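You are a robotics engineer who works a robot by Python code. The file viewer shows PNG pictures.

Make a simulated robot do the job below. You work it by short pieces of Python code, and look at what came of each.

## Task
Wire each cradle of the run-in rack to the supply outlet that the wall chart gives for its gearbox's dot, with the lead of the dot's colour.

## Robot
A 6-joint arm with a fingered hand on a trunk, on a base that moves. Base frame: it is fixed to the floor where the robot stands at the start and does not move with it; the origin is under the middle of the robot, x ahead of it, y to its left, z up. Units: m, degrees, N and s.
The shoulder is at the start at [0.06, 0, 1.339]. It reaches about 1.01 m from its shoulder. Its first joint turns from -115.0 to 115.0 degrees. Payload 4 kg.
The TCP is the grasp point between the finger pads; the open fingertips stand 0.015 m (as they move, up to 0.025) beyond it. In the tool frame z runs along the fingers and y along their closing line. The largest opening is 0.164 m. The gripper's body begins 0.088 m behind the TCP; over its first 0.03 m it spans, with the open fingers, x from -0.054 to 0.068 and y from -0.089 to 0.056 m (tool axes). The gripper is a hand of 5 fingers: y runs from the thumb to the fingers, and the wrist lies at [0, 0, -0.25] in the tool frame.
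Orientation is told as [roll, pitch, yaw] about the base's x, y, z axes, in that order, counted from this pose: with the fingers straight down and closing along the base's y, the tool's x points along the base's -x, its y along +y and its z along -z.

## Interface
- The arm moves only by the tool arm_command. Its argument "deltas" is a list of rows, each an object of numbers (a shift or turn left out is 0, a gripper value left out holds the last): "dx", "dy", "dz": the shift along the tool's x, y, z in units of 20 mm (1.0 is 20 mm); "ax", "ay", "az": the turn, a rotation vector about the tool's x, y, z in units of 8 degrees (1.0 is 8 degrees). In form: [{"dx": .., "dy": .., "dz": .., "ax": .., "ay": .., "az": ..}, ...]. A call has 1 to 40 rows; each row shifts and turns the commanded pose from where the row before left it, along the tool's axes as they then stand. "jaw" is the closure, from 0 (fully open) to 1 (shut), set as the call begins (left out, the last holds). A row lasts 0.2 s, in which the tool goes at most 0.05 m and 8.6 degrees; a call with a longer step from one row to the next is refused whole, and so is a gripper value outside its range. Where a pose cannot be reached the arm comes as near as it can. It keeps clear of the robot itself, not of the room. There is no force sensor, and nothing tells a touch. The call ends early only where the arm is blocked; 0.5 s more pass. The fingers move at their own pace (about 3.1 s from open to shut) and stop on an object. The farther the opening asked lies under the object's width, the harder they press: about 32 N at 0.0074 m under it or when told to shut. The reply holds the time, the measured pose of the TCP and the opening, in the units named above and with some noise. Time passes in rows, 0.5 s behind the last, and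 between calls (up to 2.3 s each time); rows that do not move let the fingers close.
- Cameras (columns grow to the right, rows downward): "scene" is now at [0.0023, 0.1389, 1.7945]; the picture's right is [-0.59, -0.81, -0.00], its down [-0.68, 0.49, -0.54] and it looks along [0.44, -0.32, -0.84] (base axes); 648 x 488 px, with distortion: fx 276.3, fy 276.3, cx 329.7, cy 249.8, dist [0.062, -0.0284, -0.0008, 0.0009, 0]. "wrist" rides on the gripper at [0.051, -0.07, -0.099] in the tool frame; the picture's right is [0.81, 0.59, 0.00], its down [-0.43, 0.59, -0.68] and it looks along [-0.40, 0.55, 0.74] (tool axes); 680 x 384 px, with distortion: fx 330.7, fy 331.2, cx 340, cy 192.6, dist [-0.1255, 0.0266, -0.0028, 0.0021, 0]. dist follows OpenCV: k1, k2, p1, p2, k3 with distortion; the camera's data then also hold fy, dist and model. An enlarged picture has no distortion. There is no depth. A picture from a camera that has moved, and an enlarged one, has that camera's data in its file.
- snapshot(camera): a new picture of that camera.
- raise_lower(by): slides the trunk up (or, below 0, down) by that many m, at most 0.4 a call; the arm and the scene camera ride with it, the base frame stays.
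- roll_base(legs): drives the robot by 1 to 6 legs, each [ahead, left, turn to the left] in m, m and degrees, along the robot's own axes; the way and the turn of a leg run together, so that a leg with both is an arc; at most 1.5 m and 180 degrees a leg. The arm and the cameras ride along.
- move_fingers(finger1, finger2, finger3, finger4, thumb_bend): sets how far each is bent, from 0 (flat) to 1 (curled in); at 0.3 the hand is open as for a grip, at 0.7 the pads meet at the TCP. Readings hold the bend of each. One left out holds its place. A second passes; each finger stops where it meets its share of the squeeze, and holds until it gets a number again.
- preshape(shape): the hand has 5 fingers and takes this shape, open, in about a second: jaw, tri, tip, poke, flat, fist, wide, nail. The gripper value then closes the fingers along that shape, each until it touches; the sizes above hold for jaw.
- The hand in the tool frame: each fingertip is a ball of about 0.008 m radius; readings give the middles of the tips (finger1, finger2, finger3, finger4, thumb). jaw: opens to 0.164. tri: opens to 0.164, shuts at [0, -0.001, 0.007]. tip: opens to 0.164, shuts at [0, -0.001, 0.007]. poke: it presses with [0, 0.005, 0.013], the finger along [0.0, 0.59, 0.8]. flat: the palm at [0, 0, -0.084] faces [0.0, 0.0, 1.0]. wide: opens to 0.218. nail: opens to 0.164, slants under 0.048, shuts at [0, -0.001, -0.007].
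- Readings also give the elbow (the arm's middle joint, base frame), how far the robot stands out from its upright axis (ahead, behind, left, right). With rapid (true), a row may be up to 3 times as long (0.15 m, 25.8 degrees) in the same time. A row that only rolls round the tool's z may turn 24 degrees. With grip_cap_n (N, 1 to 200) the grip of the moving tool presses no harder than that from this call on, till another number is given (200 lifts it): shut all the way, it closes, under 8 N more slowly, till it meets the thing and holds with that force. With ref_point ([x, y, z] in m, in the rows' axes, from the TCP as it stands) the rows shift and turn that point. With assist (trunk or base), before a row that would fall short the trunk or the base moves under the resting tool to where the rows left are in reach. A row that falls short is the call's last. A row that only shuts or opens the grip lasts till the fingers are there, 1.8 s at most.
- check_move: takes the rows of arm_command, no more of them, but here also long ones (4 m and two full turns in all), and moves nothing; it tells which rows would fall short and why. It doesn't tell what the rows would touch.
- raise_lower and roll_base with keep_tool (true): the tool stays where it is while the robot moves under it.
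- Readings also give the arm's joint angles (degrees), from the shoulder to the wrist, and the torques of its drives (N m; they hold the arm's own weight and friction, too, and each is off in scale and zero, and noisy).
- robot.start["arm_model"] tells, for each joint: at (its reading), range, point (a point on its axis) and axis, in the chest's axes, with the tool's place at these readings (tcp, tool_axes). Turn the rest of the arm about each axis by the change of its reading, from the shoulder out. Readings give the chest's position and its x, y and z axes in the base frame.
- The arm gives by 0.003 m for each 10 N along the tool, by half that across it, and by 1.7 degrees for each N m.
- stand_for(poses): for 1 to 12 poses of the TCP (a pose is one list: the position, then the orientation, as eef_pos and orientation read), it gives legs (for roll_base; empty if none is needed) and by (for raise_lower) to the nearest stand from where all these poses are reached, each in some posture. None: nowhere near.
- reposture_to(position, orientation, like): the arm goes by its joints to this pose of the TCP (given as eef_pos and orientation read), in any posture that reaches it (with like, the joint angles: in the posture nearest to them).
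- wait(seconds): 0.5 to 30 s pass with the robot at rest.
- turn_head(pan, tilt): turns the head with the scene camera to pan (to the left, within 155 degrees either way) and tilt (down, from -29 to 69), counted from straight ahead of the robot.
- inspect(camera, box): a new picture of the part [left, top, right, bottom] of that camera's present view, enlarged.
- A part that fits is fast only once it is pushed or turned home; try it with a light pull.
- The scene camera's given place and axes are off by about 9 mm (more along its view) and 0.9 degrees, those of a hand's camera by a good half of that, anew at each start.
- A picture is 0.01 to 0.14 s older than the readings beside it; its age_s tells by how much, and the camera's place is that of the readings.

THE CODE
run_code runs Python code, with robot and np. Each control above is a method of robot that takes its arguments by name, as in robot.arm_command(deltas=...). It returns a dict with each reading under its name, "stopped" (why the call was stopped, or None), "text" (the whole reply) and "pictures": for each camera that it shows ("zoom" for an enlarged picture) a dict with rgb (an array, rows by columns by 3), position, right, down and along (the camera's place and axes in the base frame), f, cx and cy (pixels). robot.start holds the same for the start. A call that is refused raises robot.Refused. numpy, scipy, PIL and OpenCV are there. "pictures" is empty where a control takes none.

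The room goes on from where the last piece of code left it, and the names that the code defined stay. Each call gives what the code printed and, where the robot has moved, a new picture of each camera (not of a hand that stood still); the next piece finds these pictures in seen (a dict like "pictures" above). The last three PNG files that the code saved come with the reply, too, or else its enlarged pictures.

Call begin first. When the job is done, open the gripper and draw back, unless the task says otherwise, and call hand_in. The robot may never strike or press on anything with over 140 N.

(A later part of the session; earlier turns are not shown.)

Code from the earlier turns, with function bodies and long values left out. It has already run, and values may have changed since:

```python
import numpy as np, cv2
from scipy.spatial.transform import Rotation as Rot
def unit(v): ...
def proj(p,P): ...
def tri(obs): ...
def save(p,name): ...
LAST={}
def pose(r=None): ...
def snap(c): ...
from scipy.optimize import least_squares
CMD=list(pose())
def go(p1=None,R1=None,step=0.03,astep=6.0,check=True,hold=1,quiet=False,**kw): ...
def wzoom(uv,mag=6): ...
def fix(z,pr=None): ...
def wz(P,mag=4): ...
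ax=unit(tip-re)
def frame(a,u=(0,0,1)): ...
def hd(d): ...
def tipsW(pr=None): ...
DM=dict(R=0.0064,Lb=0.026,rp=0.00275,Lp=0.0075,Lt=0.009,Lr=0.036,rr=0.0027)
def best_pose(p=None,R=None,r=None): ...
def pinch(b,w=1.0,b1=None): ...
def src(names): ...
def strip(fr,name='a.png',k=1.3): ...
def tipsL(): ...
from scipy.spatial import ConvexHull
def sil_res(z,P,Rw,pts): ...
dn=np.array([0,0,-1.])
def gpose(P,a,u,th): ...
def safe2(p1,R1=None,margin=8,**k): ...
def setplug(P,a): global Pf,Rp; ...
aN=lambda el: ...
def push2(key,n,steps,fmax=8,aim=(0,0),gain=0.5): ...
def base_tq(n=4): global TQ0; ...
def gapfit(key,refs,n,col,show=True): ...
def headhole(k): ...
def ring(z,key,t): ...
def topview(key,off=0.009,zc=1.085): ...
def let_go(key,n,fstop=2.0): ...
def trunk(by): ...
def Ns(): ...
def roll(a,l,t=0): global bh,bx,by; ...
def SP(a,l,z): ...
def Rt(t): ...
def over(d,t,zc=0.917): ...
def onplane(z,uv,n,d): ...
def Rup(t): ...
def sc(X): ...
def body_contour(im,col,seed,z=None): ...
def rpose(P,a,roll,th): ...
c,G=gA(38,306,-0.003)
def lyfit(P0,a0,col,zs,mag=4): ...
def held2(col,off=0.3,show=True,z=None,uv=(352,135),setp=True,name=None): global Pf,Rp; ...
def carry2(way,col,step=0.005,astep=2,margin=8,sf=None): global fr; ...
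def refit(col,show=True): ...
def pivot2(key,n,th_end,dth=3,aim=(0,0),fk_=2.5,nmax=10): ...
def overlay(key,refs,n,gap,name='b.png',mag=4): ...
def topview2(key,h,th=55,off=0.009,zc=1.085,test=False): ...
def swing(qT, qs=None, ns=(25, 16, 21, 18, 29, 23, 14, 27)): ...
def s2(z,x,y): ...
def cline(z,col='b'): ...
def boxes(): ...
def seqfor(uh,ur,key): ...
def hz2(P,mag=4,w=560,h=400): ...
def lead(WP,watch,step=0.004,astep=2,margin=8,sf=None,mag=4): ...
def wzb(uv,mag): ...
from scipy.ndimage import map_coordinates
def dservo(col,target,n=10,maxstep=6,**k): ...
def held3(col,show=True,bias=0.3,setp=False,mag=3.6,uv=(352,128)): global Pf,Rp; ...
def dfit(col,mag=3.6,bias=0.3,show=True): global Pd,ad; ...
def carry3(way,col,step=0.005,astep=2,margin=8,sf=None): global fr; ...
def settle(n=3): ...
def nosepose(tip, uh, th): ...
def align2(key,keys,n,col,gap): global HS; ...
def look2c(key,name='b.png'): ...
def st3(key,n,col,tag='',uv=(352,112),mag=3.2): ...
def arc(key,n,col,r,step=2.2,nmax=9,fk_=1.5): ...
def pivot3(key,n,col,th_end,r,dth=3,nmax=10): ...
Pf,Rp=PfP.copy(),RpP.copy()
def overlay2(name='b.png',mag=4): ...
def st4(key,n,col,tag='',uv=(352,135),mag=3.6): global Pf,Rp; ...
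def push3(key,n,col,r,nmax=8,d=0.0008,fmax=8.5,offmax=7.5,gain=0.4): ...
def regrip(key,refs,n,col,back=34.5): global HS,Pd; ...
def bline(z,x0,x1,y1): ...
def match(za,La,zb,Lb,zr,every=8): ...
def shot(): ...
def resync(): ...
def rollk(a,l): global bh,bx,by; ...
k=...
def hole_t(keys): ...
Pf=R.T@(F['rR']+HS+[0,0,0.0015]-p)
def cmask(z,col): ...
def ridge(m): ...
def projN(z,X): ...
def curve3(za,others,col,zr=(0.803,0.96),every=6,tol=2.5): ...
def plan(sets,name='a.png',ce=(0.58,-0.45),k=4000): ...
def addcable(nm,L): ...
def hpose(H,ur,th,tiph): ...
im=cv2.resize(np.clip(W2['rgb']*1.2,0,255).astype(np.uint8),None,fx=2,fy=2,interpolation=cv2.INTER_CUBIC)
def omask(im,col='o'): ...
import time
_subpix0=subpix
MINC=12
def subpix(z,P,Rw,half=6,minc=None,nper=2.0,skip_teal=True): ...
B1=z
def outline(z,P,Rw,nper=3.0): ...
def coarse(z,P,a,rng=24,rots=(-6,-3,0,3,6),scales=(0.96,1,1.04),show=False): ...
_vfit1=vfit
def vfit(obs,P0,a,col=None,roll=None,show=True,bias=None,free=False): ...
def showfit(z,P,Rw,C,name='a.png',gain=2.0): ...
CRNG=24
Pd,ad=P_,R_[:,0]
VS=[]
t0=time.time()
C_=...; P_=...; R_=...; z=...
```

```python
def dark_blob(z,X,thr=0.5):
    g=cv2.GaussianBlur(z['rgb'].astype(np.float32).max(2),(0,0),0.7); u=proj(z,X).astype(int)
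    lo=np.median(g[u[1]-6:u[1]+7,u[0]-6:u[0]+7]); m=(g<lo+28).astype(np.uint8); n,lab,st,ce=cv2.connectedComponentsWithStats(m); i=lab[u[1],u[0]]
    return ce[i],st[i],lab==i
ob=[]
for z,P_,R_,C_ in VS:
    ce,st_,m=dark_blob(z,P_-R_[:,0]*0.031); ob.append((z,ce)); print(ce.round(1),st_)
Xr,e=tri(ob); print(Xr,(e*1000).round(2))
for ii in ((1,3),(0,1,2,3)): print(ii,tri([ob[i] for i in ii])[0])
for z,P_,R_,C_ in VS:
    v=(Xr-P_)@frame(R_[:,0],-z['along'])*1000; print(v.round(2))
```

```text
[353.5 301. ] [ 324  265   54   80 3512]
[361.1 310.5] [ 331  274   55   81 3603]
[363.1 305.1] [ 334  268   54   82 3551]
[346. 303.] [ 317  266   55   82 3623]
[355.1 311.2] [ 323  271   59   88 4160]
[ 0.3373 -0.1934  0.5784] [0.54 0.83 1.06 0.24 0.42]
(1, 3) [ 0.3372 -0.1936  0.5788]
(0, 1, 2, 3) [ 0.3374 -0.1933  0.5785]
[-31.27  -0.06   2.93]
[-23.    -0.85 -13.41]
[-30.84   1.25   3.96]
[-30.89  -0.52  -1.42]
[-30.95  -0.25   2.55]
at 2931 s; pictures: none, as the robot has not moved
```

```python
def facets(z,P,Rw,show=True):
    # mean brightness profile across the body, in mm at the axis' depth; returns the profile and the model's vertex places
    a=Rw[:,0]; M=P-a*0.013; v=unit(z['position']-M); l=unit(np.cross(a,v)); xs=np.arange(-8,8,0.04); g=z['rgb'].astype(np.float32).mean(2); pr=0
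    for s in np.arange(-6,6.1,0.25):
        u=projN(z,M+a*s/1000+np.outer(xs/1000,l)); pr=pr+map_coordinates(g,[u[:,1],u[:,0]],order=1)/49
    k=np.radians(45*np.arange(8)); V=M+(np.c_[np.zeros(8),np.cos(k),np.sin(k)]*DM['R'])@Rw.T; vp=unit(v-(v@a)*a); D=np.linalg.norm((z['position']-M)-((z['position']-M)@a)*a)
    x=((V-M)@l)*D/(D-(V-M)@vp)*1000; return xs,pr,np.sort(x[(V-M)@vp>-0.0027])
import matplotlib; matplotlib.use('Agg'); import matplotlib.pyplot as plt
fig,ax=plt.subplots(3,1,figsize=(13,9))
for A,i in zip(ax,(0,2,4)):
    z,P_,R_,C_=VS[i]; xs,pr,x=facets(z,P_,R_); A.plot(xs,pr); [A.axvline(q,color='r',lw=0.6) for q in x]; A.grid(alpha=.2)
fig.tight_layout(); fig.savefig('a.png',dpi=100); plt.close(fig)
z,P_,R_,C_=VS[4]; im=cv2.resize(np.clip((z['rgb'][:,230:450].astype(float)-15)*2.2,0,255).astype(np.uint8),None,fx=4,fy=4,interpolation=cv2.INTER_CUBIC)
k=np.radians(45*np.arange(9))
for s in (0,-0.026):
    u=(projN(z,P_+R_[:,0]*s+(np.c_[np.zeros(9),np.cos(k),np.sin(k)]*DM['R'])@R_.T)-[230,0])*4+1.5; cv2.polylines(im,[np.round(u*8).astype(np.int32)],False,(255,0,0),1,cv2.LINE_AA,3)
save(np.hstack([im[:600],im[900:1500]]),'b.png')
```

```text
Traceback (most recent call last):
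  File "code427", line 8, in <module>
    import matplotlib; matplotlib.use('Agg'); import matplotlib.pyplot as plt
    ^^^^^^^^^^^^^^^^^
ModuleNotFoundError: No module named 'matplotlib'
at 2931 s; pictures: none, as the robot has not moved
```

```python
im=np.full((900,1300,3),255,np.uint8)
for j,i in enumerate((0,2,4)):
    z,P_,R_,C_=VS[i]; xs,pr,x=facets(z,P_,R_); y=(300*j+290-(pr-pr.min())/(pr.max()-pr.min())*280); print(x.round(2))
    cv2.polylines(im,[np.c_[650+xs*80,y].astype(np.int32)],False,(0,0,255),1,cv2.LINE_AA)
    for q in x: cv2.line(im,(int(650+q*80),300*j),(int(650+q*80),300*j+295),(255,0,0),1)
save(im,'a.png')
z,P_,R_,C_=VS[4]; im=cv2.resize(np.clip((z['rgb'][:,230:450].astype(float)-15)*2.2,0,255).astype(np.uint8),None,fx=4,fy=4,interpolation=cv2.INTER_CUBIC)
k=np.radians(45*np.arange(9))
for s in (0,-0.026):
    u=(projN(z,P_+R_[:,0]*s+(np.c_[np.zeros(9),np.cos(k),np.sin(k)]*DM['R'])@R_.T)-[230,0])*4+1.5; cv2.polylines(im,[np.round(u*8).astype(np.int32)],False,(255,0,0),1,cv2.LINE_AA,3)
save(np.hstack([im[:600],im[900:1500]]),'b.png')
```

```text
[-6.33 -3.33  1.77  5.74  6.21]
[-6.33 -3.33  1.76  5.74  6.22]
[-6.29 -3.18  1.95  5.83  6.16]
at 2931 s; pictures: a.png, b.png
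```

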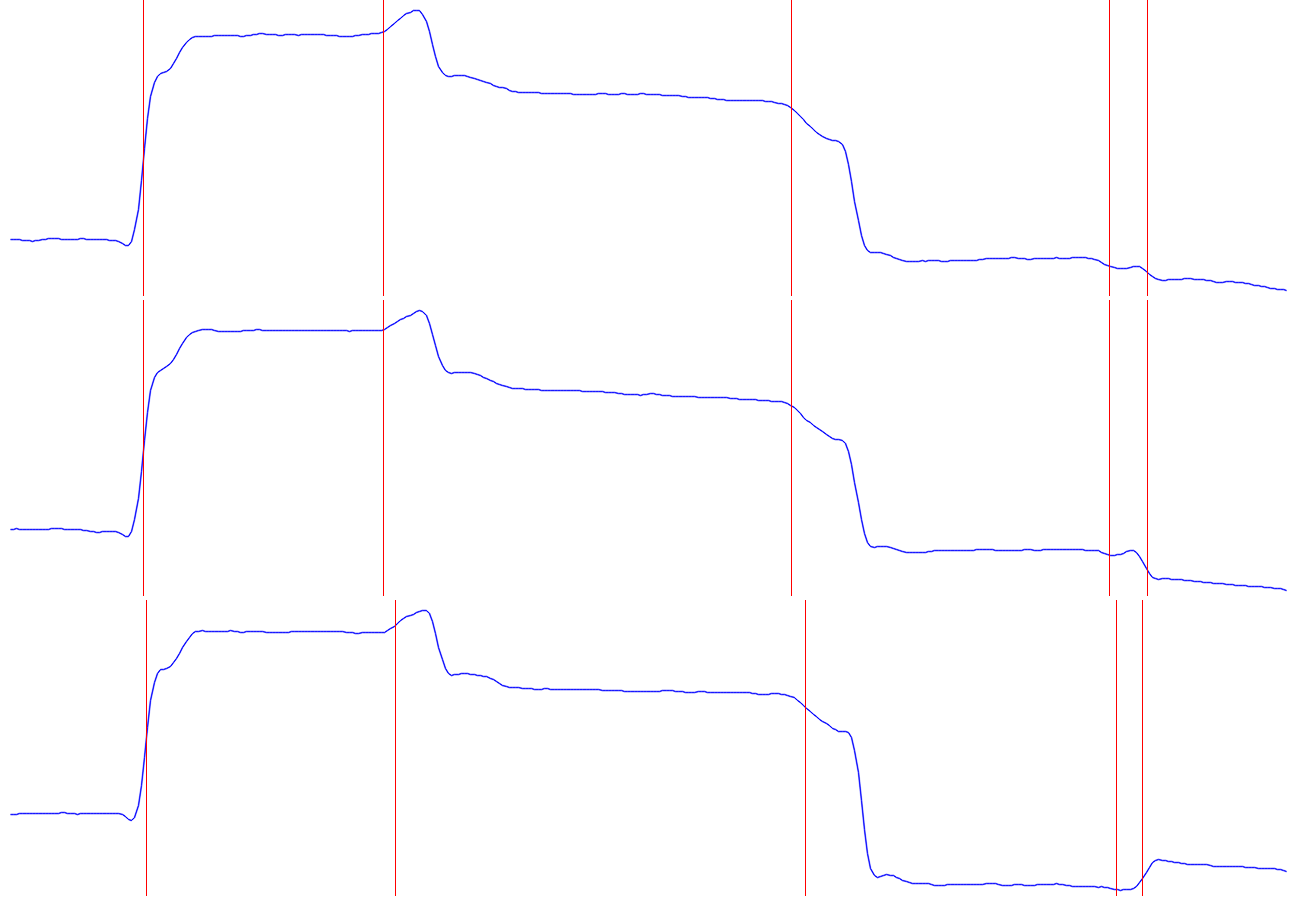

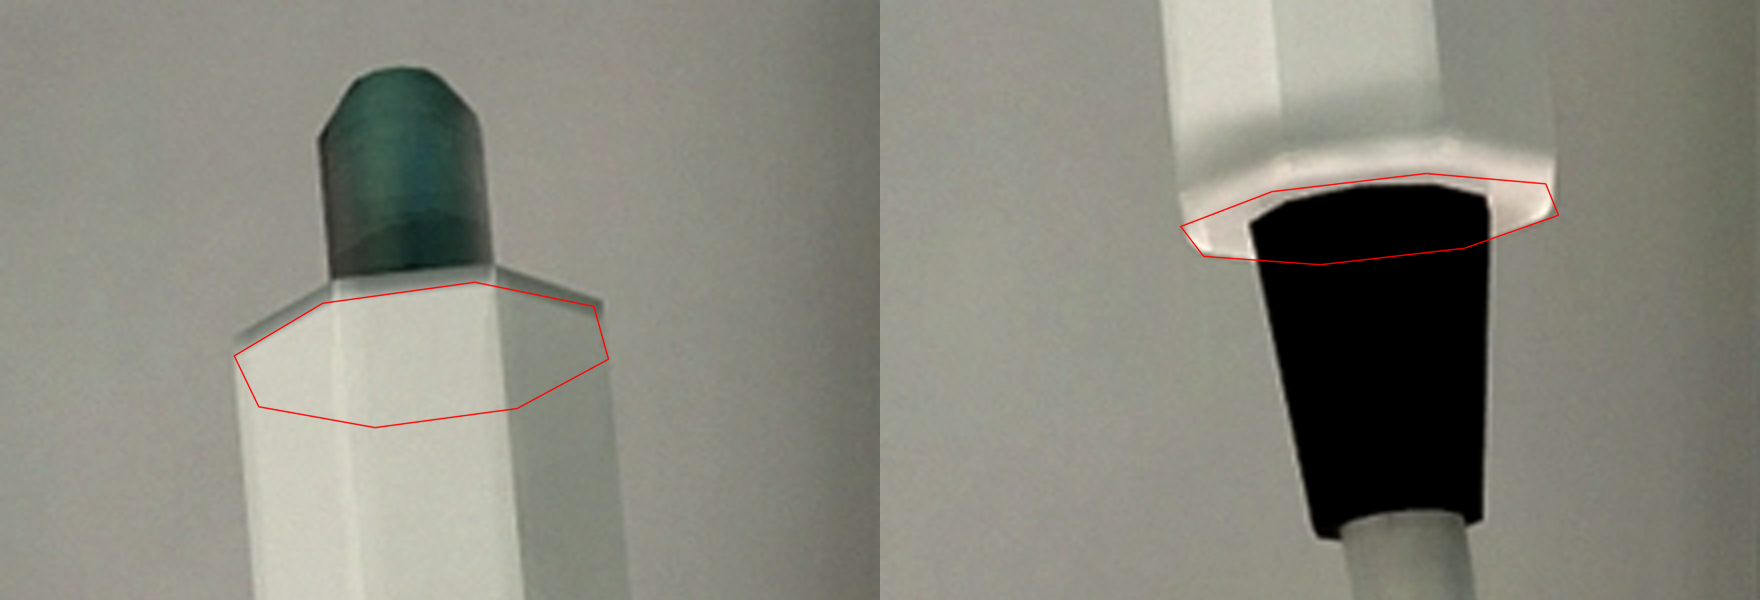

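```python
def isteal(f): return (f[...,1]>f[...,0]*1.45+4)&(f[...,2]>f[...,1]*0.86)&(f[...,2]<f[...,1]*1.12)
def wedges(z,P,Rw,half=6):
    d=(P-z['position'])@z['along']; u=proj(z,P)
    if not (0.06<d<1.5 and -300<u[0]<1000 and -300<u[1]<700): raise RuntimeError('fit ran off')
    X,N,Wt,ce=outline(z,P,Rw,nper=2.0); im=cv2.GaussianBlur(z['rgb'].astype(np.float32),(0,0),0.7); s=np.arange(-half,half+.01,0.25); T=np.c_[-N[:,1],N[:,0]]
    Q=X[:,None,None,:]+s[None,:,None,None]*N[:,None,None,:]+np.arange(-2,3)[None,None,:,None]*T[:,None,None,:]
    C=np.stack([map_coordinates(im[...,j],[Q[...,1],Q[...,0]],order=1,mode='nearest').mean(2) for j in range(3)],-1)
    g=np.linalg.norm(C[:,4:]-C[:,:-4],axis=2); sm=s[2:-2]; out=[]
    for i in range(len(X)):
        if Q[i].min()<1 or Q[i,...,1].max()>im.shape[0]-2: continue
        ci=C[i,:4].mean(0)
        if ci[0]<ci[1]*0.85 or ci[0]<45: continue
        if SKIPTEAL and isteal(C[i,-4:].mean(0)) and X[i,1]>ce[1]: continue
        gi=g[i]; pk=np.where((gi[1:-1]>=gi[:-2])&(gi[1:-1]>gi[2:])&(gi[1:-1]>max(2.2,0.3*gi.max())))[0]+1
        if len(pk)==0: continue
        j=pk[-1]; lo,hi=max(0,j-3),min(len(gi),j+4); w=np.clip(gi[lo:hi]-gi[j]*0.6,0,None); out.append(X[i]+N[i]*(w@sm[lo:hi]/w.sum()))
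    return np.array(out)
def wfacets(z,P,Rw,win=1.3):
    a=Rw[:,0]; g=cv2.GaussianBlur(z['rgb'].astype(np.float32).mean(2),(0,0),0.6); k=np.radians(45*np.arange(8)); ring=(np.c_[np.zeros(8),np.cos(k),np.sin(k)]*DM['R'])@Rw.T; out=[]
    v=unit(z['position']-P+a*0.013); vp=unit(v-(v@a)*a); l=np.cross(a,vp); xs=np.arange(-win,win,0.04)
    for j in range(8):
        if ring[j]@vp<0.0038: continue
        for s0 in (0.005,0.010,0.015):
            pr=0
            for s in np.arange(-2,2.1,0.25): u=projN(z,P-a*(s0+s/1000)+ring[j]+np.outer(xs/1000,l)); pr=pr+map_coordinates(g,[u[:,1],u[:,0]],order=1)/17
            d=np.abs(pr[5:]-pr[:-5]); i=d.argmax()
            if d[i]<1.5 or i<2 or i>len(d)-3: continue
            w=np.clip(d-d[i]*0.6,0,None)*(np.abs(np.arange(len(d))-i)<7); x=w@((xs[5:]+xs[:-5])/2)/w.sum(); out.append((j,proj(z,P-a*s0+ring[j]+l*x/1000)))
    return out
def wfit(z,P0,a,bias=0.3,free=True,show=True,rng=None,aw=10,prior=None):
    P0,a=coarse(z,P0,a,rng=rng or CRNG); B=frame(a,-z['along']); k=np.radians(45*np.arange(8)); ring=np.c_[np.zeros(8),np.cos(k),np.sin(k)]*DM['R']
    def mk(x): return P0+x[:3]*1e-3,B@Rot.from_rotvec([0,x[4]*free,x[5]*free]).as_matrix()@Rot.from_rotvec([x[3],0,0]).as_matrix()
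    def fres(x,Fc):
        P,Rw=mk(x); o=[]
        for j,u in Fc:
            A,B_=projN(z,np.array([P+Rw@ring[j],P+Rw@ring[j]-Rw[:,0]*0.026])); t=unit(B_-A); o.append((u-A)@np.array([t[1],-t[0]]))
        return np.array(o)
    def res(x,C,Fc): return np.r_[sil_res(z,*mk(x),C)-0.5+bias,fres(x,Fc)*1.5,x[4:]*aw,prior(*mk(x)) if prior else []]
    best=None
    for r0 in (0,0.196,0.393,0.589):
        x=np.array([0,0,0,r0,0,0.])
        for it in range(2):
            C=wedges(z,*mk(x),half=7-it); Fc=wfacets(z,*mk(x)); s=least_squares(res,x,args=(C,Fc),x_scale=[1,1,1,.1,.05,.05],loss='soft_l1',f_scale=0.5,max_nfev=25); x=s.x
        sc=(np.abs(sil_res(z,*mk(x),C)-0.5+bias)<0.6).sum()+8*(np.abs(fres(x,Fc))<1.0).sum()
        if best is None or sc>best[0]: best=(sc,x)
    x=best[1]; C0=wedges(z,*mk(x),half=5); F0=wfacets(z,*mk(x),0.8)
    for th in (1.5,1.0,0.8):
        C=C0[np.abs(sil_res(z,*mk(x),C0)-0.5+bias)<th]; Fc=[f for f,r_ in zip(F0,fres(x,F0)) if abs(r_)<th*1.5]; s=least_squares(res,x,args=(C,Fc),x_scale=[1,1,1,.1,.05,.05],max_nfev=25); x=s.x
    P,Rw=mk(x)
    if show: print('wfit',P.round(4),Rw[:,0].round(3),'rms',np.sqrt(np.mean(s.fun**2)).round(2),len(C),len(Fc),fres(x,Fc).round(1))
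    return P,Rw,[(z,np.vstack([C]+[f[1][None] for f in Fc]))]
SKIPTEAL=True; t0=time.time()
for z,_,_,_ in VS:
    P_,R_,C_=wfit(z,Pd,ad); print('    relief offset',((Xr-P_)@frame(R_[:,0],-z['along'])*1000).round(2),round(time.time()-t0,1))
showfit(z,P_,R_,C_)
```

```text
wfit [ 0.3348 -0.1955  0.5484] [ 0.015 -0.173 -0.985] rms 0.27 188 6 [-0.   0.1  0.   0.  -0.  -0.1]
    relief offset [-29.96  -0.33  -4.22] 1.7
wfit [ 0.3351 -0.1962  0.5496] [ 0.038 -0.169 -0.985] rms 0.33 188 8 [ 0.1  0.3 -0.  -0.1 -0.2 -0.  -0.2 -0.4]
    relief offset [-28.85  -0.46  -3.91] 3.8
wfit [ 0.3365 -0.1955  0.5487] [ 0.017 -0.174 -0.985] rms 0.3 202 6 [ 0.   0.1  0.   0.1 -0.  -0.1]
    relief offset [-29.68   0.93  -3.24] 6.0
wfit [ 0.3353 -0.1953  0.5486] [-0.01  -0.16  -0.987] rms 0.25 193 9 [-0.1 -0.2 -0.1 -0.2 -0.3 -0.4  0.5  1.1  0.6]
    relief offset [-29.77  -0.34  -3.31] 7.0
wfit [ 0.3347 -0.1954  0.5487] [ 0.011 -0.163 -0.986] rms 0.3 208 6 [-0.   0.1  0.   0.  -0.1 -0.1]
    relief offset [-29.62  -0.53  -4.09] 8.4
at 2931 s; pictures: a.png
```

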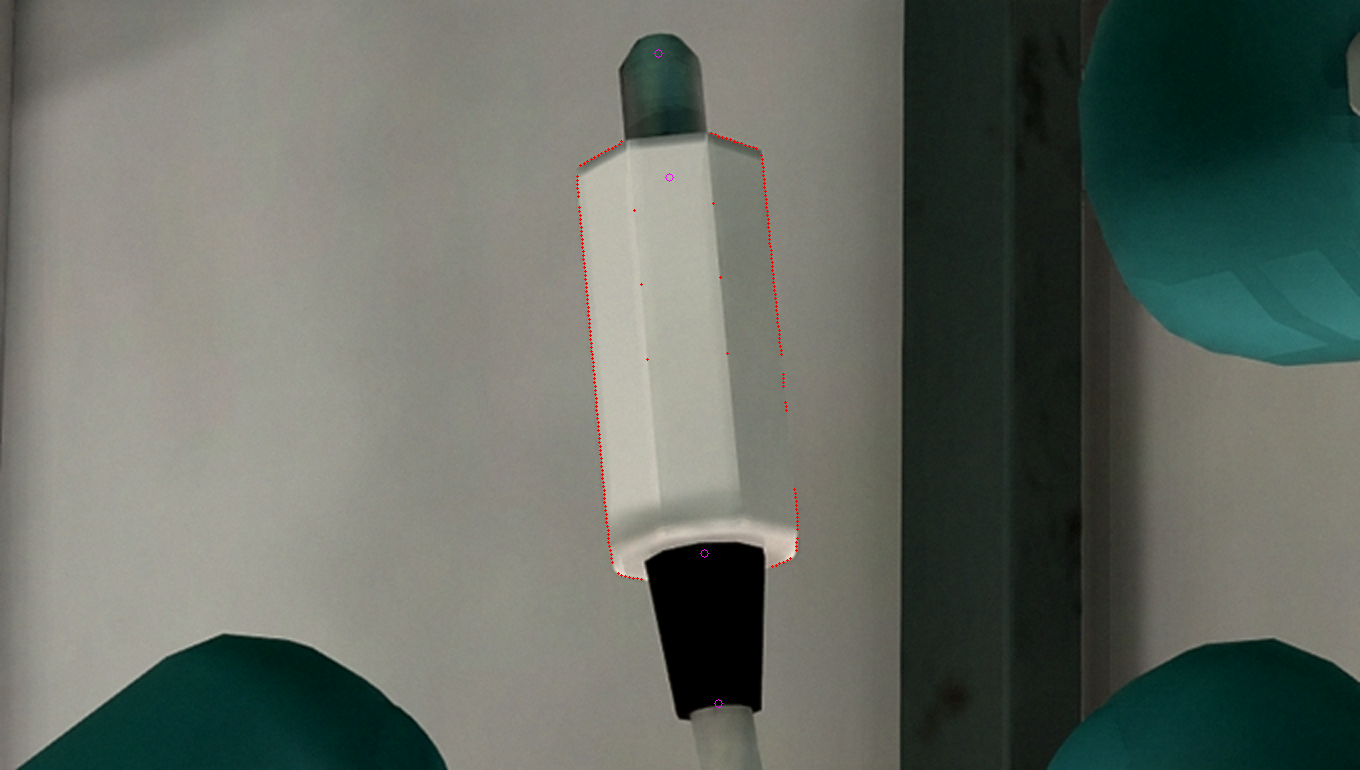

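```python
pr=VS[4][0]['tool']; w=fix(snap('wrist'),pr); ZZ=[fix(wzoom(proj(w,Pd-ad*0.014),m),pr) for m in (2.5,6)]
OB=[]
for z,grp in [(v[0],i) for i,v in enumerate(VS)]+[(B1,5),(ZZ[0],4),(ZZ[1],4)]:
    P_,R_,C_=wfit(z,Pd,ad,rng=36); OB.append((z,wedges(z,P_,R_,half=4),wfacets(z,P_,R_,0.8),grp,P_,R_))
k8=np.radians(45*np.arange(8)); RING=np.c_[np.zeros(8),np.cos(k8),np.sin(k8)]
def silc(z,P,Rw,pts,R,Lb,ch):
    V=np.vstack([RING*R,RING*R-[Lb-ch,0,0],RING*(R-ch)-[Lb,0,0]])@Rw.T+P; E=ConvexHull(projN(z,V)).equations; return (pts@E[:,:2].T+E[:,2]).max(1)
def facres(z,P,Rw,Fc,R):
    o=[]
    for j,u in Fc:
        v=unit(z['position']-P); best=9e9
        for jj in range(8):
            rr=Rw@RING[jj]*R
            if rr@v<0: continue
            A,B_=projN(z,np.array([P+rr,P+rr-Rw[:,0]*0.026])); t=unit(B_-A); d=(u-A)@np.array([t[1],-t[0]])
            if abs(d)<abs(best): best=d
        o.append(best)
    return np.array(o)
P0,R0=OB[4][4],OB[4][5]
def jres(x,Rfree=False):
    P=P0+x[:3]/1000; Rw=R0@Rot.from_rotvec(x[3:6]).as_matrix(); o=[]; R=(6.5+x[9]*Rfree)/1000
    for z,C,Fc,g,_,_ in OB:
        Pg=P+x[10+3*g:13+3*g]/1000; o+=[(silc(z,Pg,Rw,C,R,(26+x[7])/1000,(0.8+x[8])/1000)+x[6]),facres(z,Pg,Rw,Fc,R)]
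    return np.r_[np.concatenate(o),x[10:]*2.0,x[9]*1]
t0=time.time()
for Rf in (False,True):
    s=least_squares(jres,np.zeros(28),args=(Rf,),x_scale=np.r_[1,1,1,.05,.05,.05,.3,.3,.3,.1,np.ones(18)],loss='soft_l1',f_scale=0.4,max_nfev=40); x=s.x
    P=P0+x[:3]/1000; Rw=R0@Rot.from_rotvec(x[3:6]).as_matrix()
    print(Rf,P.round(4),Rw[:,0].round(3),'bias,dL,dch,dR',x[6:10].round(3),'rms',np.sqrt(np.mean(s.fun**2)).round(2),'relief off',((Xr-P)@frame(Rw[:,0],-VS[4][0]['along'])*1000).round(2),round(time.time()-t0)); print(x[10:].reshape(-1,3).round(2).tolist())
```

```text
wfit [ 0.3348 -0.1955  0.5484] [ 0.015 -0.173 -0.985] rms 0.27 188 6 [-0.   0.1  0.   0.  -0.  -0.1]
wfit [ 0.3351 -0.1962  0.5496] [ 0.038 -0.169 -0.985] rms 0.33 188 8 [ 0.1  0.3 -0.  -0.1 -0.2 -0.  -0.2 -0.4]
wfit [ 0.3365 -0.1955  0.5487] [ 0.017 -0.174 -0.985] rms 0.3 202 6 [ 0.   0.1  0.   0.1 -0.  -0.1]
wfit [ 0.3353 -0.1953  0.5486] [-0.01  -0.16  -0.987] rms 0.25 193 9 [-0.1 -0.2 -0.1 -0.2 -0.3 -0.4  0.5  1.1  0.6]
wfit [ 0.3347 -0.1954  0.5487] [ 0.011 -0.163 -0.986] rms 0.3 208 6 [-0.   0.1  0.   0.  -0.1 -0.1]
wfit [ 0.3347 -0.1964  0.5488] [-0.002 -0.154 -0.988] rms 0.25 175 5 [-0.5 -0.5 -0.4 -0.5 -0.6]
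wfit [ 0.3343 -0.195   0.5487] [-0.016 -0.131 -0.991] rms 0.19 118 5 [ 0.1  0.  -0.1 -0.1 -0.1]
wfit [ 0.3347 -0.1954  0.5487] [ 0.014 -0.168 -0.986] rms 0.29 274 6 [ 0.4  0.2  0.2  0.3  0.1 -0. ]
False [ 0.3349 -0.1954  0.5486] [-0.028 -0.121 -0.992] bias,dL,dch,dR [ 0.007  0.006 -0.24   0.   ] rms 0.35 relief off [-29.91  -0.27  -2.21] 6
[[-0.22, 0.14, -0.37], [0.11, -0.75, 0.8], [1.41, 0.21, -0.06], [0.51, -0.0, -0.12], [-0.38, 0.16, 0.03], [-0.26, -0.73, 0.13]]
True [ 0.3356 -0.1963  0.5483] [-0.028 -0.121 -0.992] bias,dL,dch,dR [ 0.019  0.152 -0.236  0.037] rms 0.35 relief off [-30.31  -0.2   -1.17] 14
[[-0.29, 0.18, -0.36], [0.19, -0.53, 0.81], [1.34, 0.26, -0.06], [0.22, -0.07, -0.11], [-0.5, 0.27, 0.03], [-0.18, -0.85, 0.12]]
at 2931 s; pictures: 5591_zoom.png, 5592_zoom.png
```

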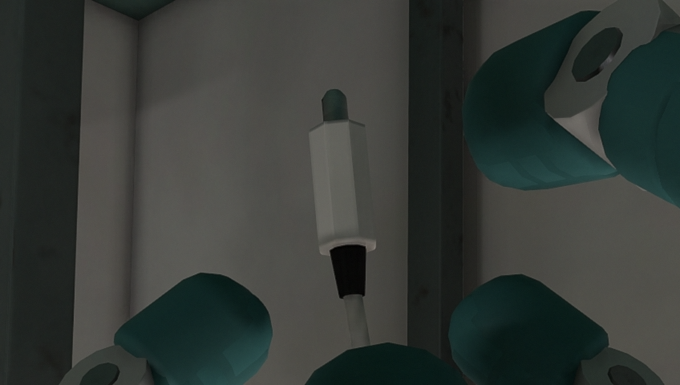

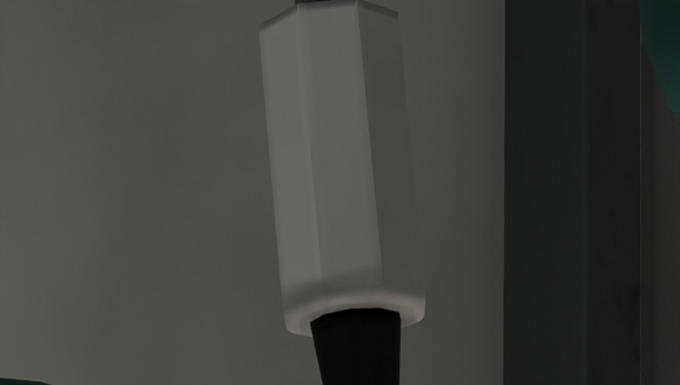

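```python
CH=0.00056
def wfit(z,P0,a,bias=0.0,free=True,show=True,rng=None,aw=10,prior=None,rolls=(0,0.26,0.52)):
    P0,a=coarse(z,P0,a,rng=rng or CRNG); B=frame(a,-z['along']); ring=RING*DM['R']
    def mk(x): return P0+x[:3]*1e-3,B@Rot.from_rotvec([0,x[4]*free,x[5]*free]).as_matrix()@Rot.from_rotvec([x[3],0,0]).as_matrix()
    def sr(x,C): return silc(z,*mk(x),C,0.0065,0.026,CH)
    def fres(x,Fc):
        P,Rw=mk(x); o=[]
        for j,u in Fc:
            A,B_=projN(z,np.array([P+Rw@ring[j],P+Rw@ring[j]-Rw[:,0]*0.026])); t=unit(B_-A); o.append((u-A)@np.array([t[1],-t[0]]))
        return np.array(o)
    def res(x,C,Fc): return np.r_[sr(x,C),fres(x,Fc)*1.5,x[4:]*aw,prior(*mk(x)) if prior else []]
    best=None
    for r0 in rolls:
        x=np.array([0,0,0,r0,0,0.])
        try:
            for it in range(2):
                C=wedges(z,*mk(x),half=7-it); Fc=wfacets(z,*mk(x)); s=least_squares(res,x,args=(C,Fc),x_scale=[1,1,1,.1,.05,.05],loss='soft_l1',f_scale=0.5,max_nfev=25); x=s.x
        except Exception as e: continue
        sc=(np.abs(sr(x,C))<0.6).sum()+8*(np.abs(fres(x,Fc))<1.0).sum()
        if best is None or sc>best[0]: best=(sc,x)
    x=best[1]; C0=wedges(z,*mk(x),half=5); F0=wfacets(z,*mk(x),0.8)
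    for th in (1.5,1.0,0.7):
        C=C0[np.abs(sr(x,C0))<th]; Fc=[f for f,r_ in zip(F0,fres(x,F0)) if abs(r_)<th*1.5]; s=least_squares(res,x,args=(C,Fc),x_scale=[1,1,1,.1,.05,.05],max_nfev=25); x=s.x
    P,Rw=mk(x)
    if show: print('wfit',P.round(4),Rw[:,0].round(3),'rms',np.sqrt(np.mean(s.fun**2)).round(2),len(C),len(Fc))
    return P,Rw,[(z,np.vstack([C]+[f[1][None] for f in Fc]))]
def vfit(obs,P0,a,col=None,roll=None,show=True,bias=None,free=False):
    if col=='w': return wfit(obs[0],P0,a,free=free,show=show)
    return _vfit1(obs,P0,a,col,roll,show,bias,free)
Pd,ad=P,Rw[:,0]
for o in OB: wfit(o[0],Pd,ad,rng=30)
UH=128
safe2(*gpose(Pd-ad*0.034+hd(UH)*0.014,ad,hd(UH),43),step=0.004,astep=2,hold=3,quiet=True); pinch(0.665,0); settle(2)
v,Fp,z=dfit('w'); showfit(z,Pd,frame(ad,[1,0,0]),[(z,z['pts'])]); print(LAST['joint angles'])
```

```text
wfit [ 0.3347 -0.1954  0.5483] [-0.024 -0.128 -0.991] rms 0.13 188 6
wfit [ 0.3351 -0.1962  0.5495] [-0.018 -0.127 -0.992] rms 0.19 206 8
wfit [ 0.3363 -0.1953  0.5486] [-0.022 -0.128 -0.992] rms 0.14 197 6
wfit [ 0.3351 -0.1949  0.5485] [-0.041 -0.096 -0.995] rms 0.27 199 9
wfit [ 0.3345 -0.1953  0.5486] [-0.028 -0.12  -0.992] rms 0.15 215 6
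wfit [ 0.3347 -0.1963  0.5488] [-0.023 -0.13  -0.991] rms 0.12 175 5
wfit [ 0.3345 -0.1953  0.5485] [-0.041 -0.103 -0.994] rms 0.13 119 5
wfit [ 0.3345 -0.1953  0.5487] [-0.03  -0.117 -0.993] rms 0.19 295 6
  tips [-45.4 -17.2  -9.3] theta 101.5 yaw -56.4 P [ 0.3331 -0.2009  0.5496] [-0.048 -0.239 -0.97 ] 12 [0.66, 0.66]
Traceback (most recent call last):
  File "code431", line 34, in <module>
    v,Fp,z=dfit('w'); showfit(z,Pd,frame(ad,[1,0,0]),[(z,z['pts'])]); print(LAST['joint angles'])
           ~~~~^^^^^
  File "code327", line 8, in dfit
    z['pts']=C[0][1]; assert len(C[0][1])>130,'bad fit'; return v,Fp,z
                             ^^^^^^^^^^^^^^^^
AssertionError: bad fit
at 2934 s; pictures: scene, wrist, 5599_zoom.png
```

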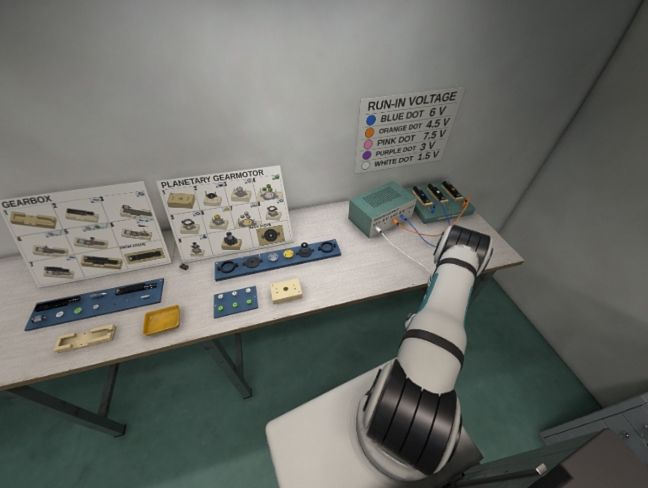

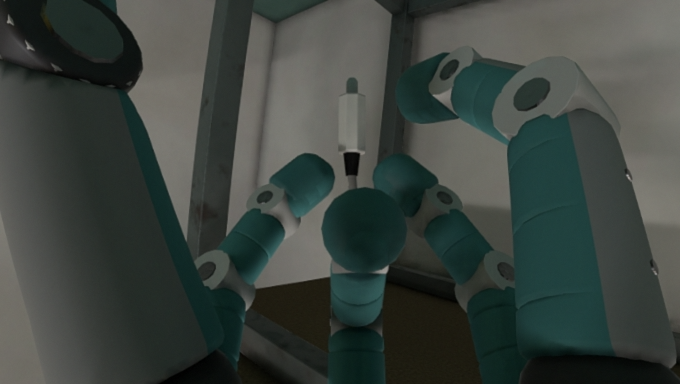

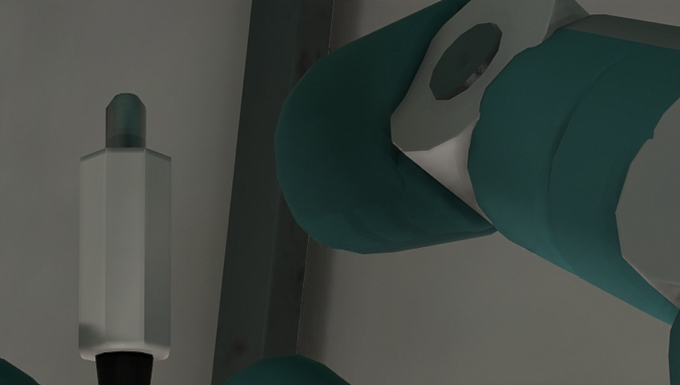

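```python
import types
def gl(f):
    o=set(); 
    def rec(c_):
        import dis
        for i in dis.get_instructions(c_):
            if i.opname in ('LOAD_GLOBAL','LOAD_NAME'): o.add(i.argval)
        for k_ in c_.co_consts:
            if isinstance(k_,types.CodeType): rec(k_)
    rec(f.__code__); return o
mine={'R0','P0','P','Rw','x','s','pr','w','k','im','e','st_','ce','m','v','A','A0','A1','A2','B1','V1','V2','V3','W','W1','W2','S','OS','OW','OB','ZZ','VS','Xr','X0','T','HO','TO','PO','BL','OL','Co','Cb','C3','C2','P2','R2','T45','T15','Tw','Pw','aw','PG','HW','zc','CH','RING','k8','o','j','i','z','z0','y','g','u','X','B','p','R','h','th','a','rr','hh','d_','b','b56','out','cl','bend','f1','ur','uh','off','a0','ob','ii','xs','q','sh','f_','dz','nm','ridge','cmask','plan','outline','coarse','facets','projN','curve3','hpose','silc','edt'}
users={}
for n_,f in list(globals().items()):
    if isinstance(f,types.FunctionType) and f.__globals__ is globals():
        for nm_ in gl(f)&mine: users.setdefault(nm_,[]).append(n_)
print(users); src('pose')
```

```text
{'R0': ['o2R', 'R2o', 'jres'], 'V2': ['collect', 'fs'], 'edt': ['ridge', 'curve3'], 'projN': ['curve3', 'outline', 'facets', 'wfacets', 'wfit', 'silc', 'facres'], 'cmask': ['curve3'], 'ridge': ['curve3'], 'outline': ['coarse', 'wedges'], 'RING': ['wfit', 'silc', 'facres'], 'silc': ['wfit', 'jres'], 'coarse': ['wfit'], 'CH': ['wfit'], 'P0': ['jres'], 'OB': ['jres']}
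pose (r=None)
at 2934 s; pictures: none, as the robot has not moved
```

```python
Pd,ad=P.copy(),Rw[:,0].copy()
R0=np.diag([-1.,1,-1]); p_,R_=pose(); print(np.degrees(Rot.from_matrix(CMD[1].T@R_).as_rotvec()).round(2),((p_-CMD[0])*1000).round(1))
settle(3)
v,Fp,z=dfit('w'); showfit(z,Pd,frame(ad,[1,0,0]),[(z,z['pts'])]); print(LAST['joint angles'])
```

```text
[ 0.06 -0.04 -0.25] [1.2 0.9 1.7]
  tips [-33.5  -3.5  18.8] theta 61.3 yaw 0.8 P [ 0.3301 -0.1941  0.5486] [-0.234  0.12  -0.965] 114 [0.66, 0.66]
Traceback (most recent call last):
  File "code433", line 4, in <module>
    v,Fp,z=dfit('w'); showfit(z,Pd,frame(ad,[1,0,0]),[(z,z['pts'])]); print(LAST['joint angles'])
           ~~~~^^^^^
  File "code327", line 8, in dfit
    z['pts']=C[0][1]; assert len(C[0][1])>130,'bad fit'; return v,Fp,z
                             ^^^^^^^^^^^^^^^^
AssertionError: bad fit
at 2936 s; pictures: scene, wrist, 5605_zoom.png
```

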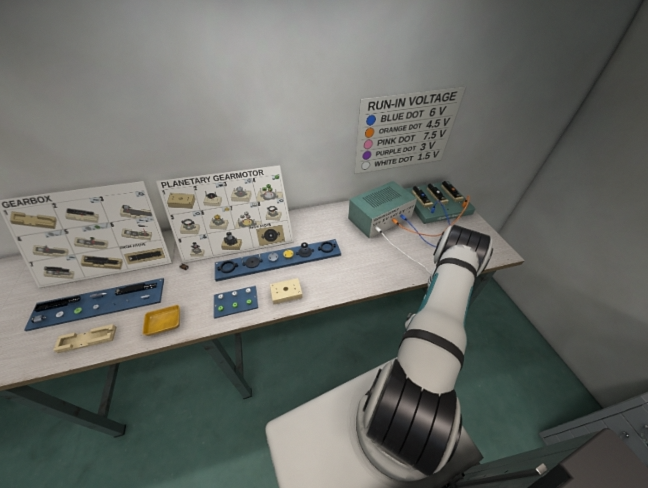

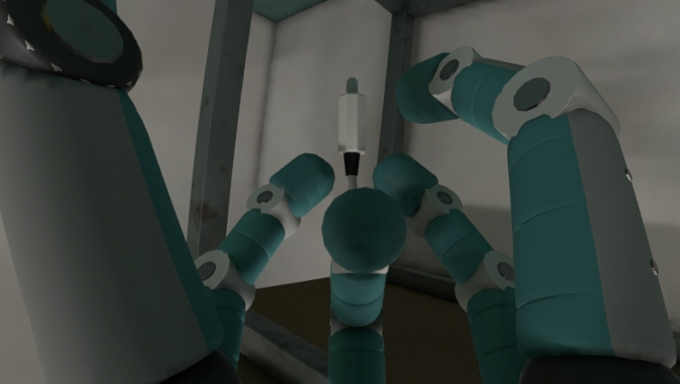

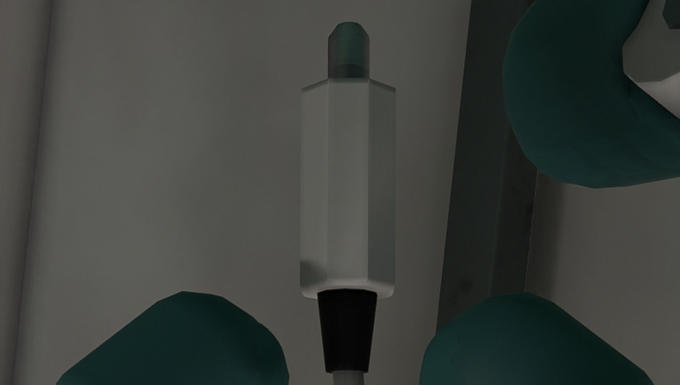

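```python
def coarse(z,P,a,rng=24,rots=(-6,-3,0,3,6),scales=(0.97,1,1.03),show=False):
    g=cv2.GaussianBlur(np.log(z['rgb'][...,0].astype(np.float32)*0.6+z['rgb'][...,2]*0.4+15).astype(np.float32),(0,0),1.6); gy,gx=np.gradient(g); gx=np.pad(gx,200); gy=np.pad(gy,200)
    Rw=frame(a,z['along'])@Rot.from_rotvec([0.3,0,0]).as_matrix(); X,N,Wt,ce=outline(z,P,Rw); kind=[0]*len(X); X=list(X); N=list(N); Wt=list(Wt)
    l=unit(np.cross(a,z['position']-P)); d2=unit(proj(z,P)-proj(z,P-a*0.02)); l2=unit(proj(z,P+l*0.003)-proj(z,P))
    for s in np.arange(27.5,33,0.3):
        for sg in (1,-1): X.append(proj(z,P-a*s/1000+sg*l*(3.8-(s-26)*0.105)/1000)); N.append(l2*sg); Wt.append(1.0); kind.append(1)
    vp=np.cross(l,a)
    for t in np.radians(np.arange(-50,51,8)):
        X.append(proj(z,P-a*0.026+(vp*np.cos(t)+l*np.sin(t))*0.0037)); N.append(d2); Wt.append(2.0); kind.append(1)
    X=np.array(X); N=np.array(N); sh=np.arange(-rng,rng+1,1); best=None
    for ro in rots:
        c_,s_=np.cos(np.radians(ro)),np.sin(np.radians(ro)); M=np.array([[c_,-s_],[s_,c_]]); Nn=N@M.T
        for sc in scales:
            Y=np.round((X-ce)@M.T*sc+ce).astype(int)+200; S_=np.zeros((len(sh),len(sh)))
            for (x,y),n,w,kd in zip(Y,Nn,Wt,kind):
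                if not (rng<=x<gx.shape[1]-rng and rng<=y<gx.shape[0]-rng): continue
                d=gx[y-rng:y+rng+1,x-rng:x+rng+1]*n[0]+gy[y-rng:y+rng+1,x-rng:x+rng+1]*n[1]
                S_+=w*(np.clip(d,0,0.12) if kd else np.clip(np.maximum(-d,0.7*d),0,0.035))
            S_*=(1-0.004*abs(ro))*(1-0.8*abs(sc-1)); j,i=np.unravel_index(S_.argmax(),S_.shape)
            if best is None or S_[j,i]>best[0]: best=(S_[j,i],sh[i],sh[j],ro,sc)
    _,dx,dy,ro,sc=best; M0=P-a*0.013; D=M0-z['position']; dep=D@z['along']
    M1=z['position']+(D+(z['right']*dx+z['down']*dy)*dep/z['f'])/sc; a1=Rot.from_rotvec(unit(D)*np.radians(ro)).apply(a)
    if show: print('coarse',np.round(best,2))
    return M1+a1*0.013,a1
PD0,AD0=P.copy(),Rw[:,0].copy()
def dfitw(mag=3.6,show=True):
    global Pd,ad
    z=wz(Pd-ad*0.016,mag); P,Rw,C=wfit(z,Pd,ad,show=False); a=Rw[:,0]; z['pts']=C[0][1]; z['fit']=(P,Rw,C)
    T=tipsW(z['tool'])[[1,3]].mean(0); Fp=frame(a,z['tool'][1]@G[:,2]); v=(T-P)@Fp*1000; at_=z['tool'][1].T@a
    ok=len(C[0][1])>130 and np.linalg.norm(P-Pd)<0.004 and a@ad>np.cos(np.radians(6))
    if show: print('  tips',v.round(1),'theta',np.degrees(np.arccos(at_[2])).round(1),'yaw',np.degrees(np.arcsin(at_@G[:,1])).round(1),'P',P.round(4),a.round(3),len(C[0][1]),ok)
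    if ok: Pd,ad=P,a
    return v,Fp,z,ok
Pd,ad=PD0.copy(),AD0.copy()
for i in range(2): v,Fp,z,ok=dfitw()
showfit(z,*z['fit'])
```

```text
tips [-37.1  -0.2  11.4] theta 43.3 yaw -0.2 P [ 0.3356 -0.1946  0.549 ] [-0.031 -0.116 -0.993] 243 True
  tips [-37.1  -0.2  11.5] theta 43.4 yaw -0.2 P [ 0.3357 -0.1946  0.549 ] [-0.032 -0.115 -0.993] 242 True
at 2936 s; pictures: a.png
```

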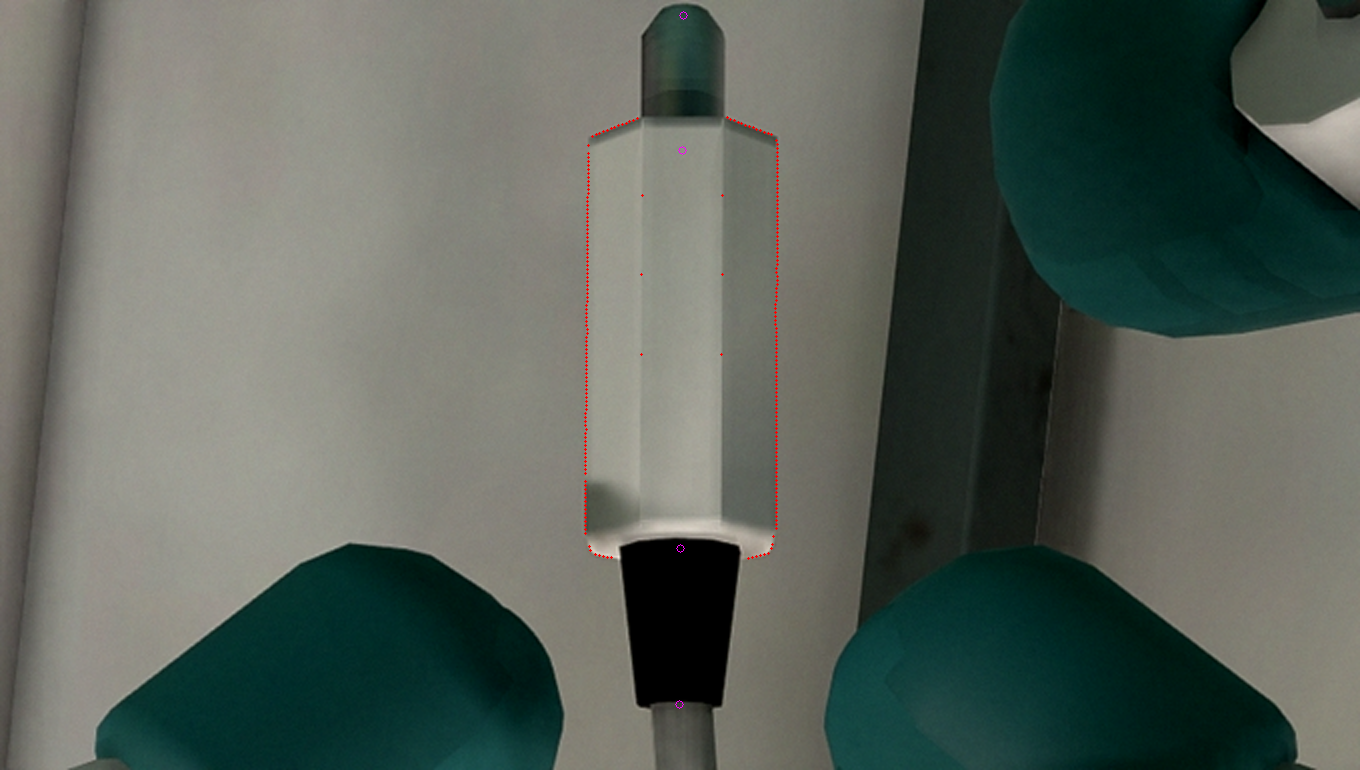

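```python
def dservow(target,n=8,maxstep=5):
    for i in range(n):
        v,Fp,z,ok=dfitw()
        if not ok: print('fit not trusted'); break
        e=np.array(target)-v
        if np.all(np.abs(e)<[0.6,0.6,0.4]) or i==n-1: break
        e*=[0.7,0.6,0.8]; e*=min(1,maxstep/np.linalg.norm(e))
        go(CMD[0]+Fp@e/1000,step=0.002,hold=3,quiet=True,check=False)
    return z,ok
z,ok=dservow([-34,0,-1.7])
if ok: pinch(0.68,0); settle(1); z,ok=dservow([-32.9,0,-1.1])
showfit(z,*z['fit']); print(tipsL().round(1))
```

```text
tips [-37.1  -0.2  11.4] theta 43.3 yaw -0.2 P [ 0.3357 -0.1947  0.549 ] [-0.032 -0.116 -0.993] 242 True
  tips [-36.4   0.1   6.5] theta 42.3 yaw -0.2 P [ 0.3361 -0.1951  0.5486] [-0.02  -0.13  -0.991] 231 True
  tips [-34.4   0.    1.3] theta 42.2 yaw -0.1 P [ 0.3355 -0.195   0.5491] [-0.02  -0.131 -0.991] 257 True
  tips [-33.6   0.4  -1. ] theta 42.9 yaw -0.2 P [ 0.3357 -0.1944  0.5493] [-0.027 -0.122 -0.992] 241 True
  tips [-33.7  -0.6  -1.3] theta 42.8 yaw -0.1 P [ 0.3352 -0.1951  0.5493] [-0.027 -0.123 -0.992] 265 True
  tips [-32.9  -0.5  -1. ] theta 43.2 yaw -0.3 P [ 0.3357 -0.1945  0.5489] [-0.029 -0.116 -0.993] 240 True
[[ -0.3 -12.8  -0.9]
 [ -0.3  12.2  -1.6]]
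at 2942 s; pictures: scene, wrist, a.png
```

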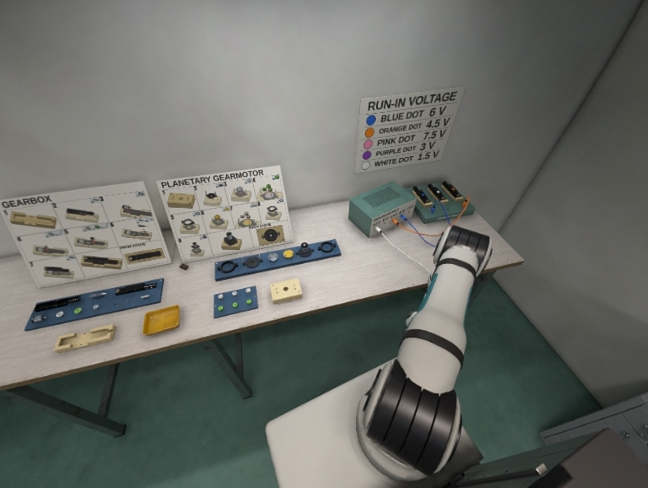

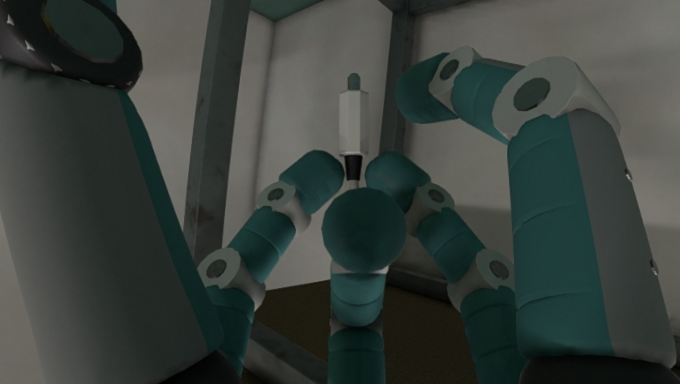

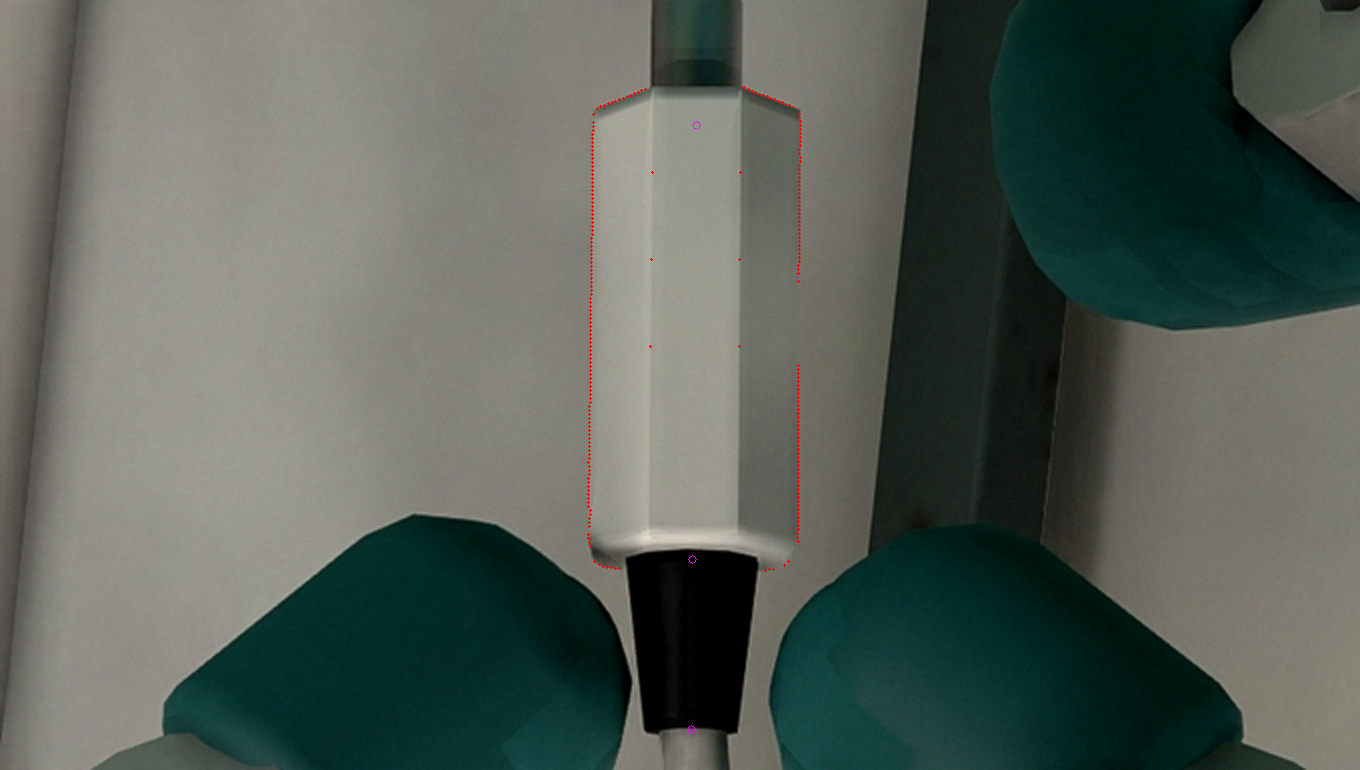

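```python
setplug(Pd,ad); pinch(0.708,0); settle(2)
for i in range(2): z=held3('w',setp=True)
P_,R_,C_=wfit(z,Pf,Rp[:,0]); showfit(z,P_,R_,C_); print(LAST['bend'],tipsL().round(1))
```

```text
held3: front [33.6  0.1  3. ] theta 43.4 yaw 0.7 tips [[-33.3, -8.6, -0.4], [-33.0, 7.7, 0.6]] 199
  held3: front [33.6  0.1  3. ] theta 43.5 yaw 0.7 tips [[-33.3, -8.6, -0.3], [-33.0, 7.7, 0.6]] 196
wfit [ 0.0117 -0.0163  0.0315] [ 0.394 -0.564  0.725] rms 0.16 190 6
[0.56, 0.69, 1.0, 0.69, 0.2] [[ 0.6 -9.  -0.5]
 [ 0.6  7.4  0.5]]
at 2944 s; pictures: scene, wrist, a.png
```

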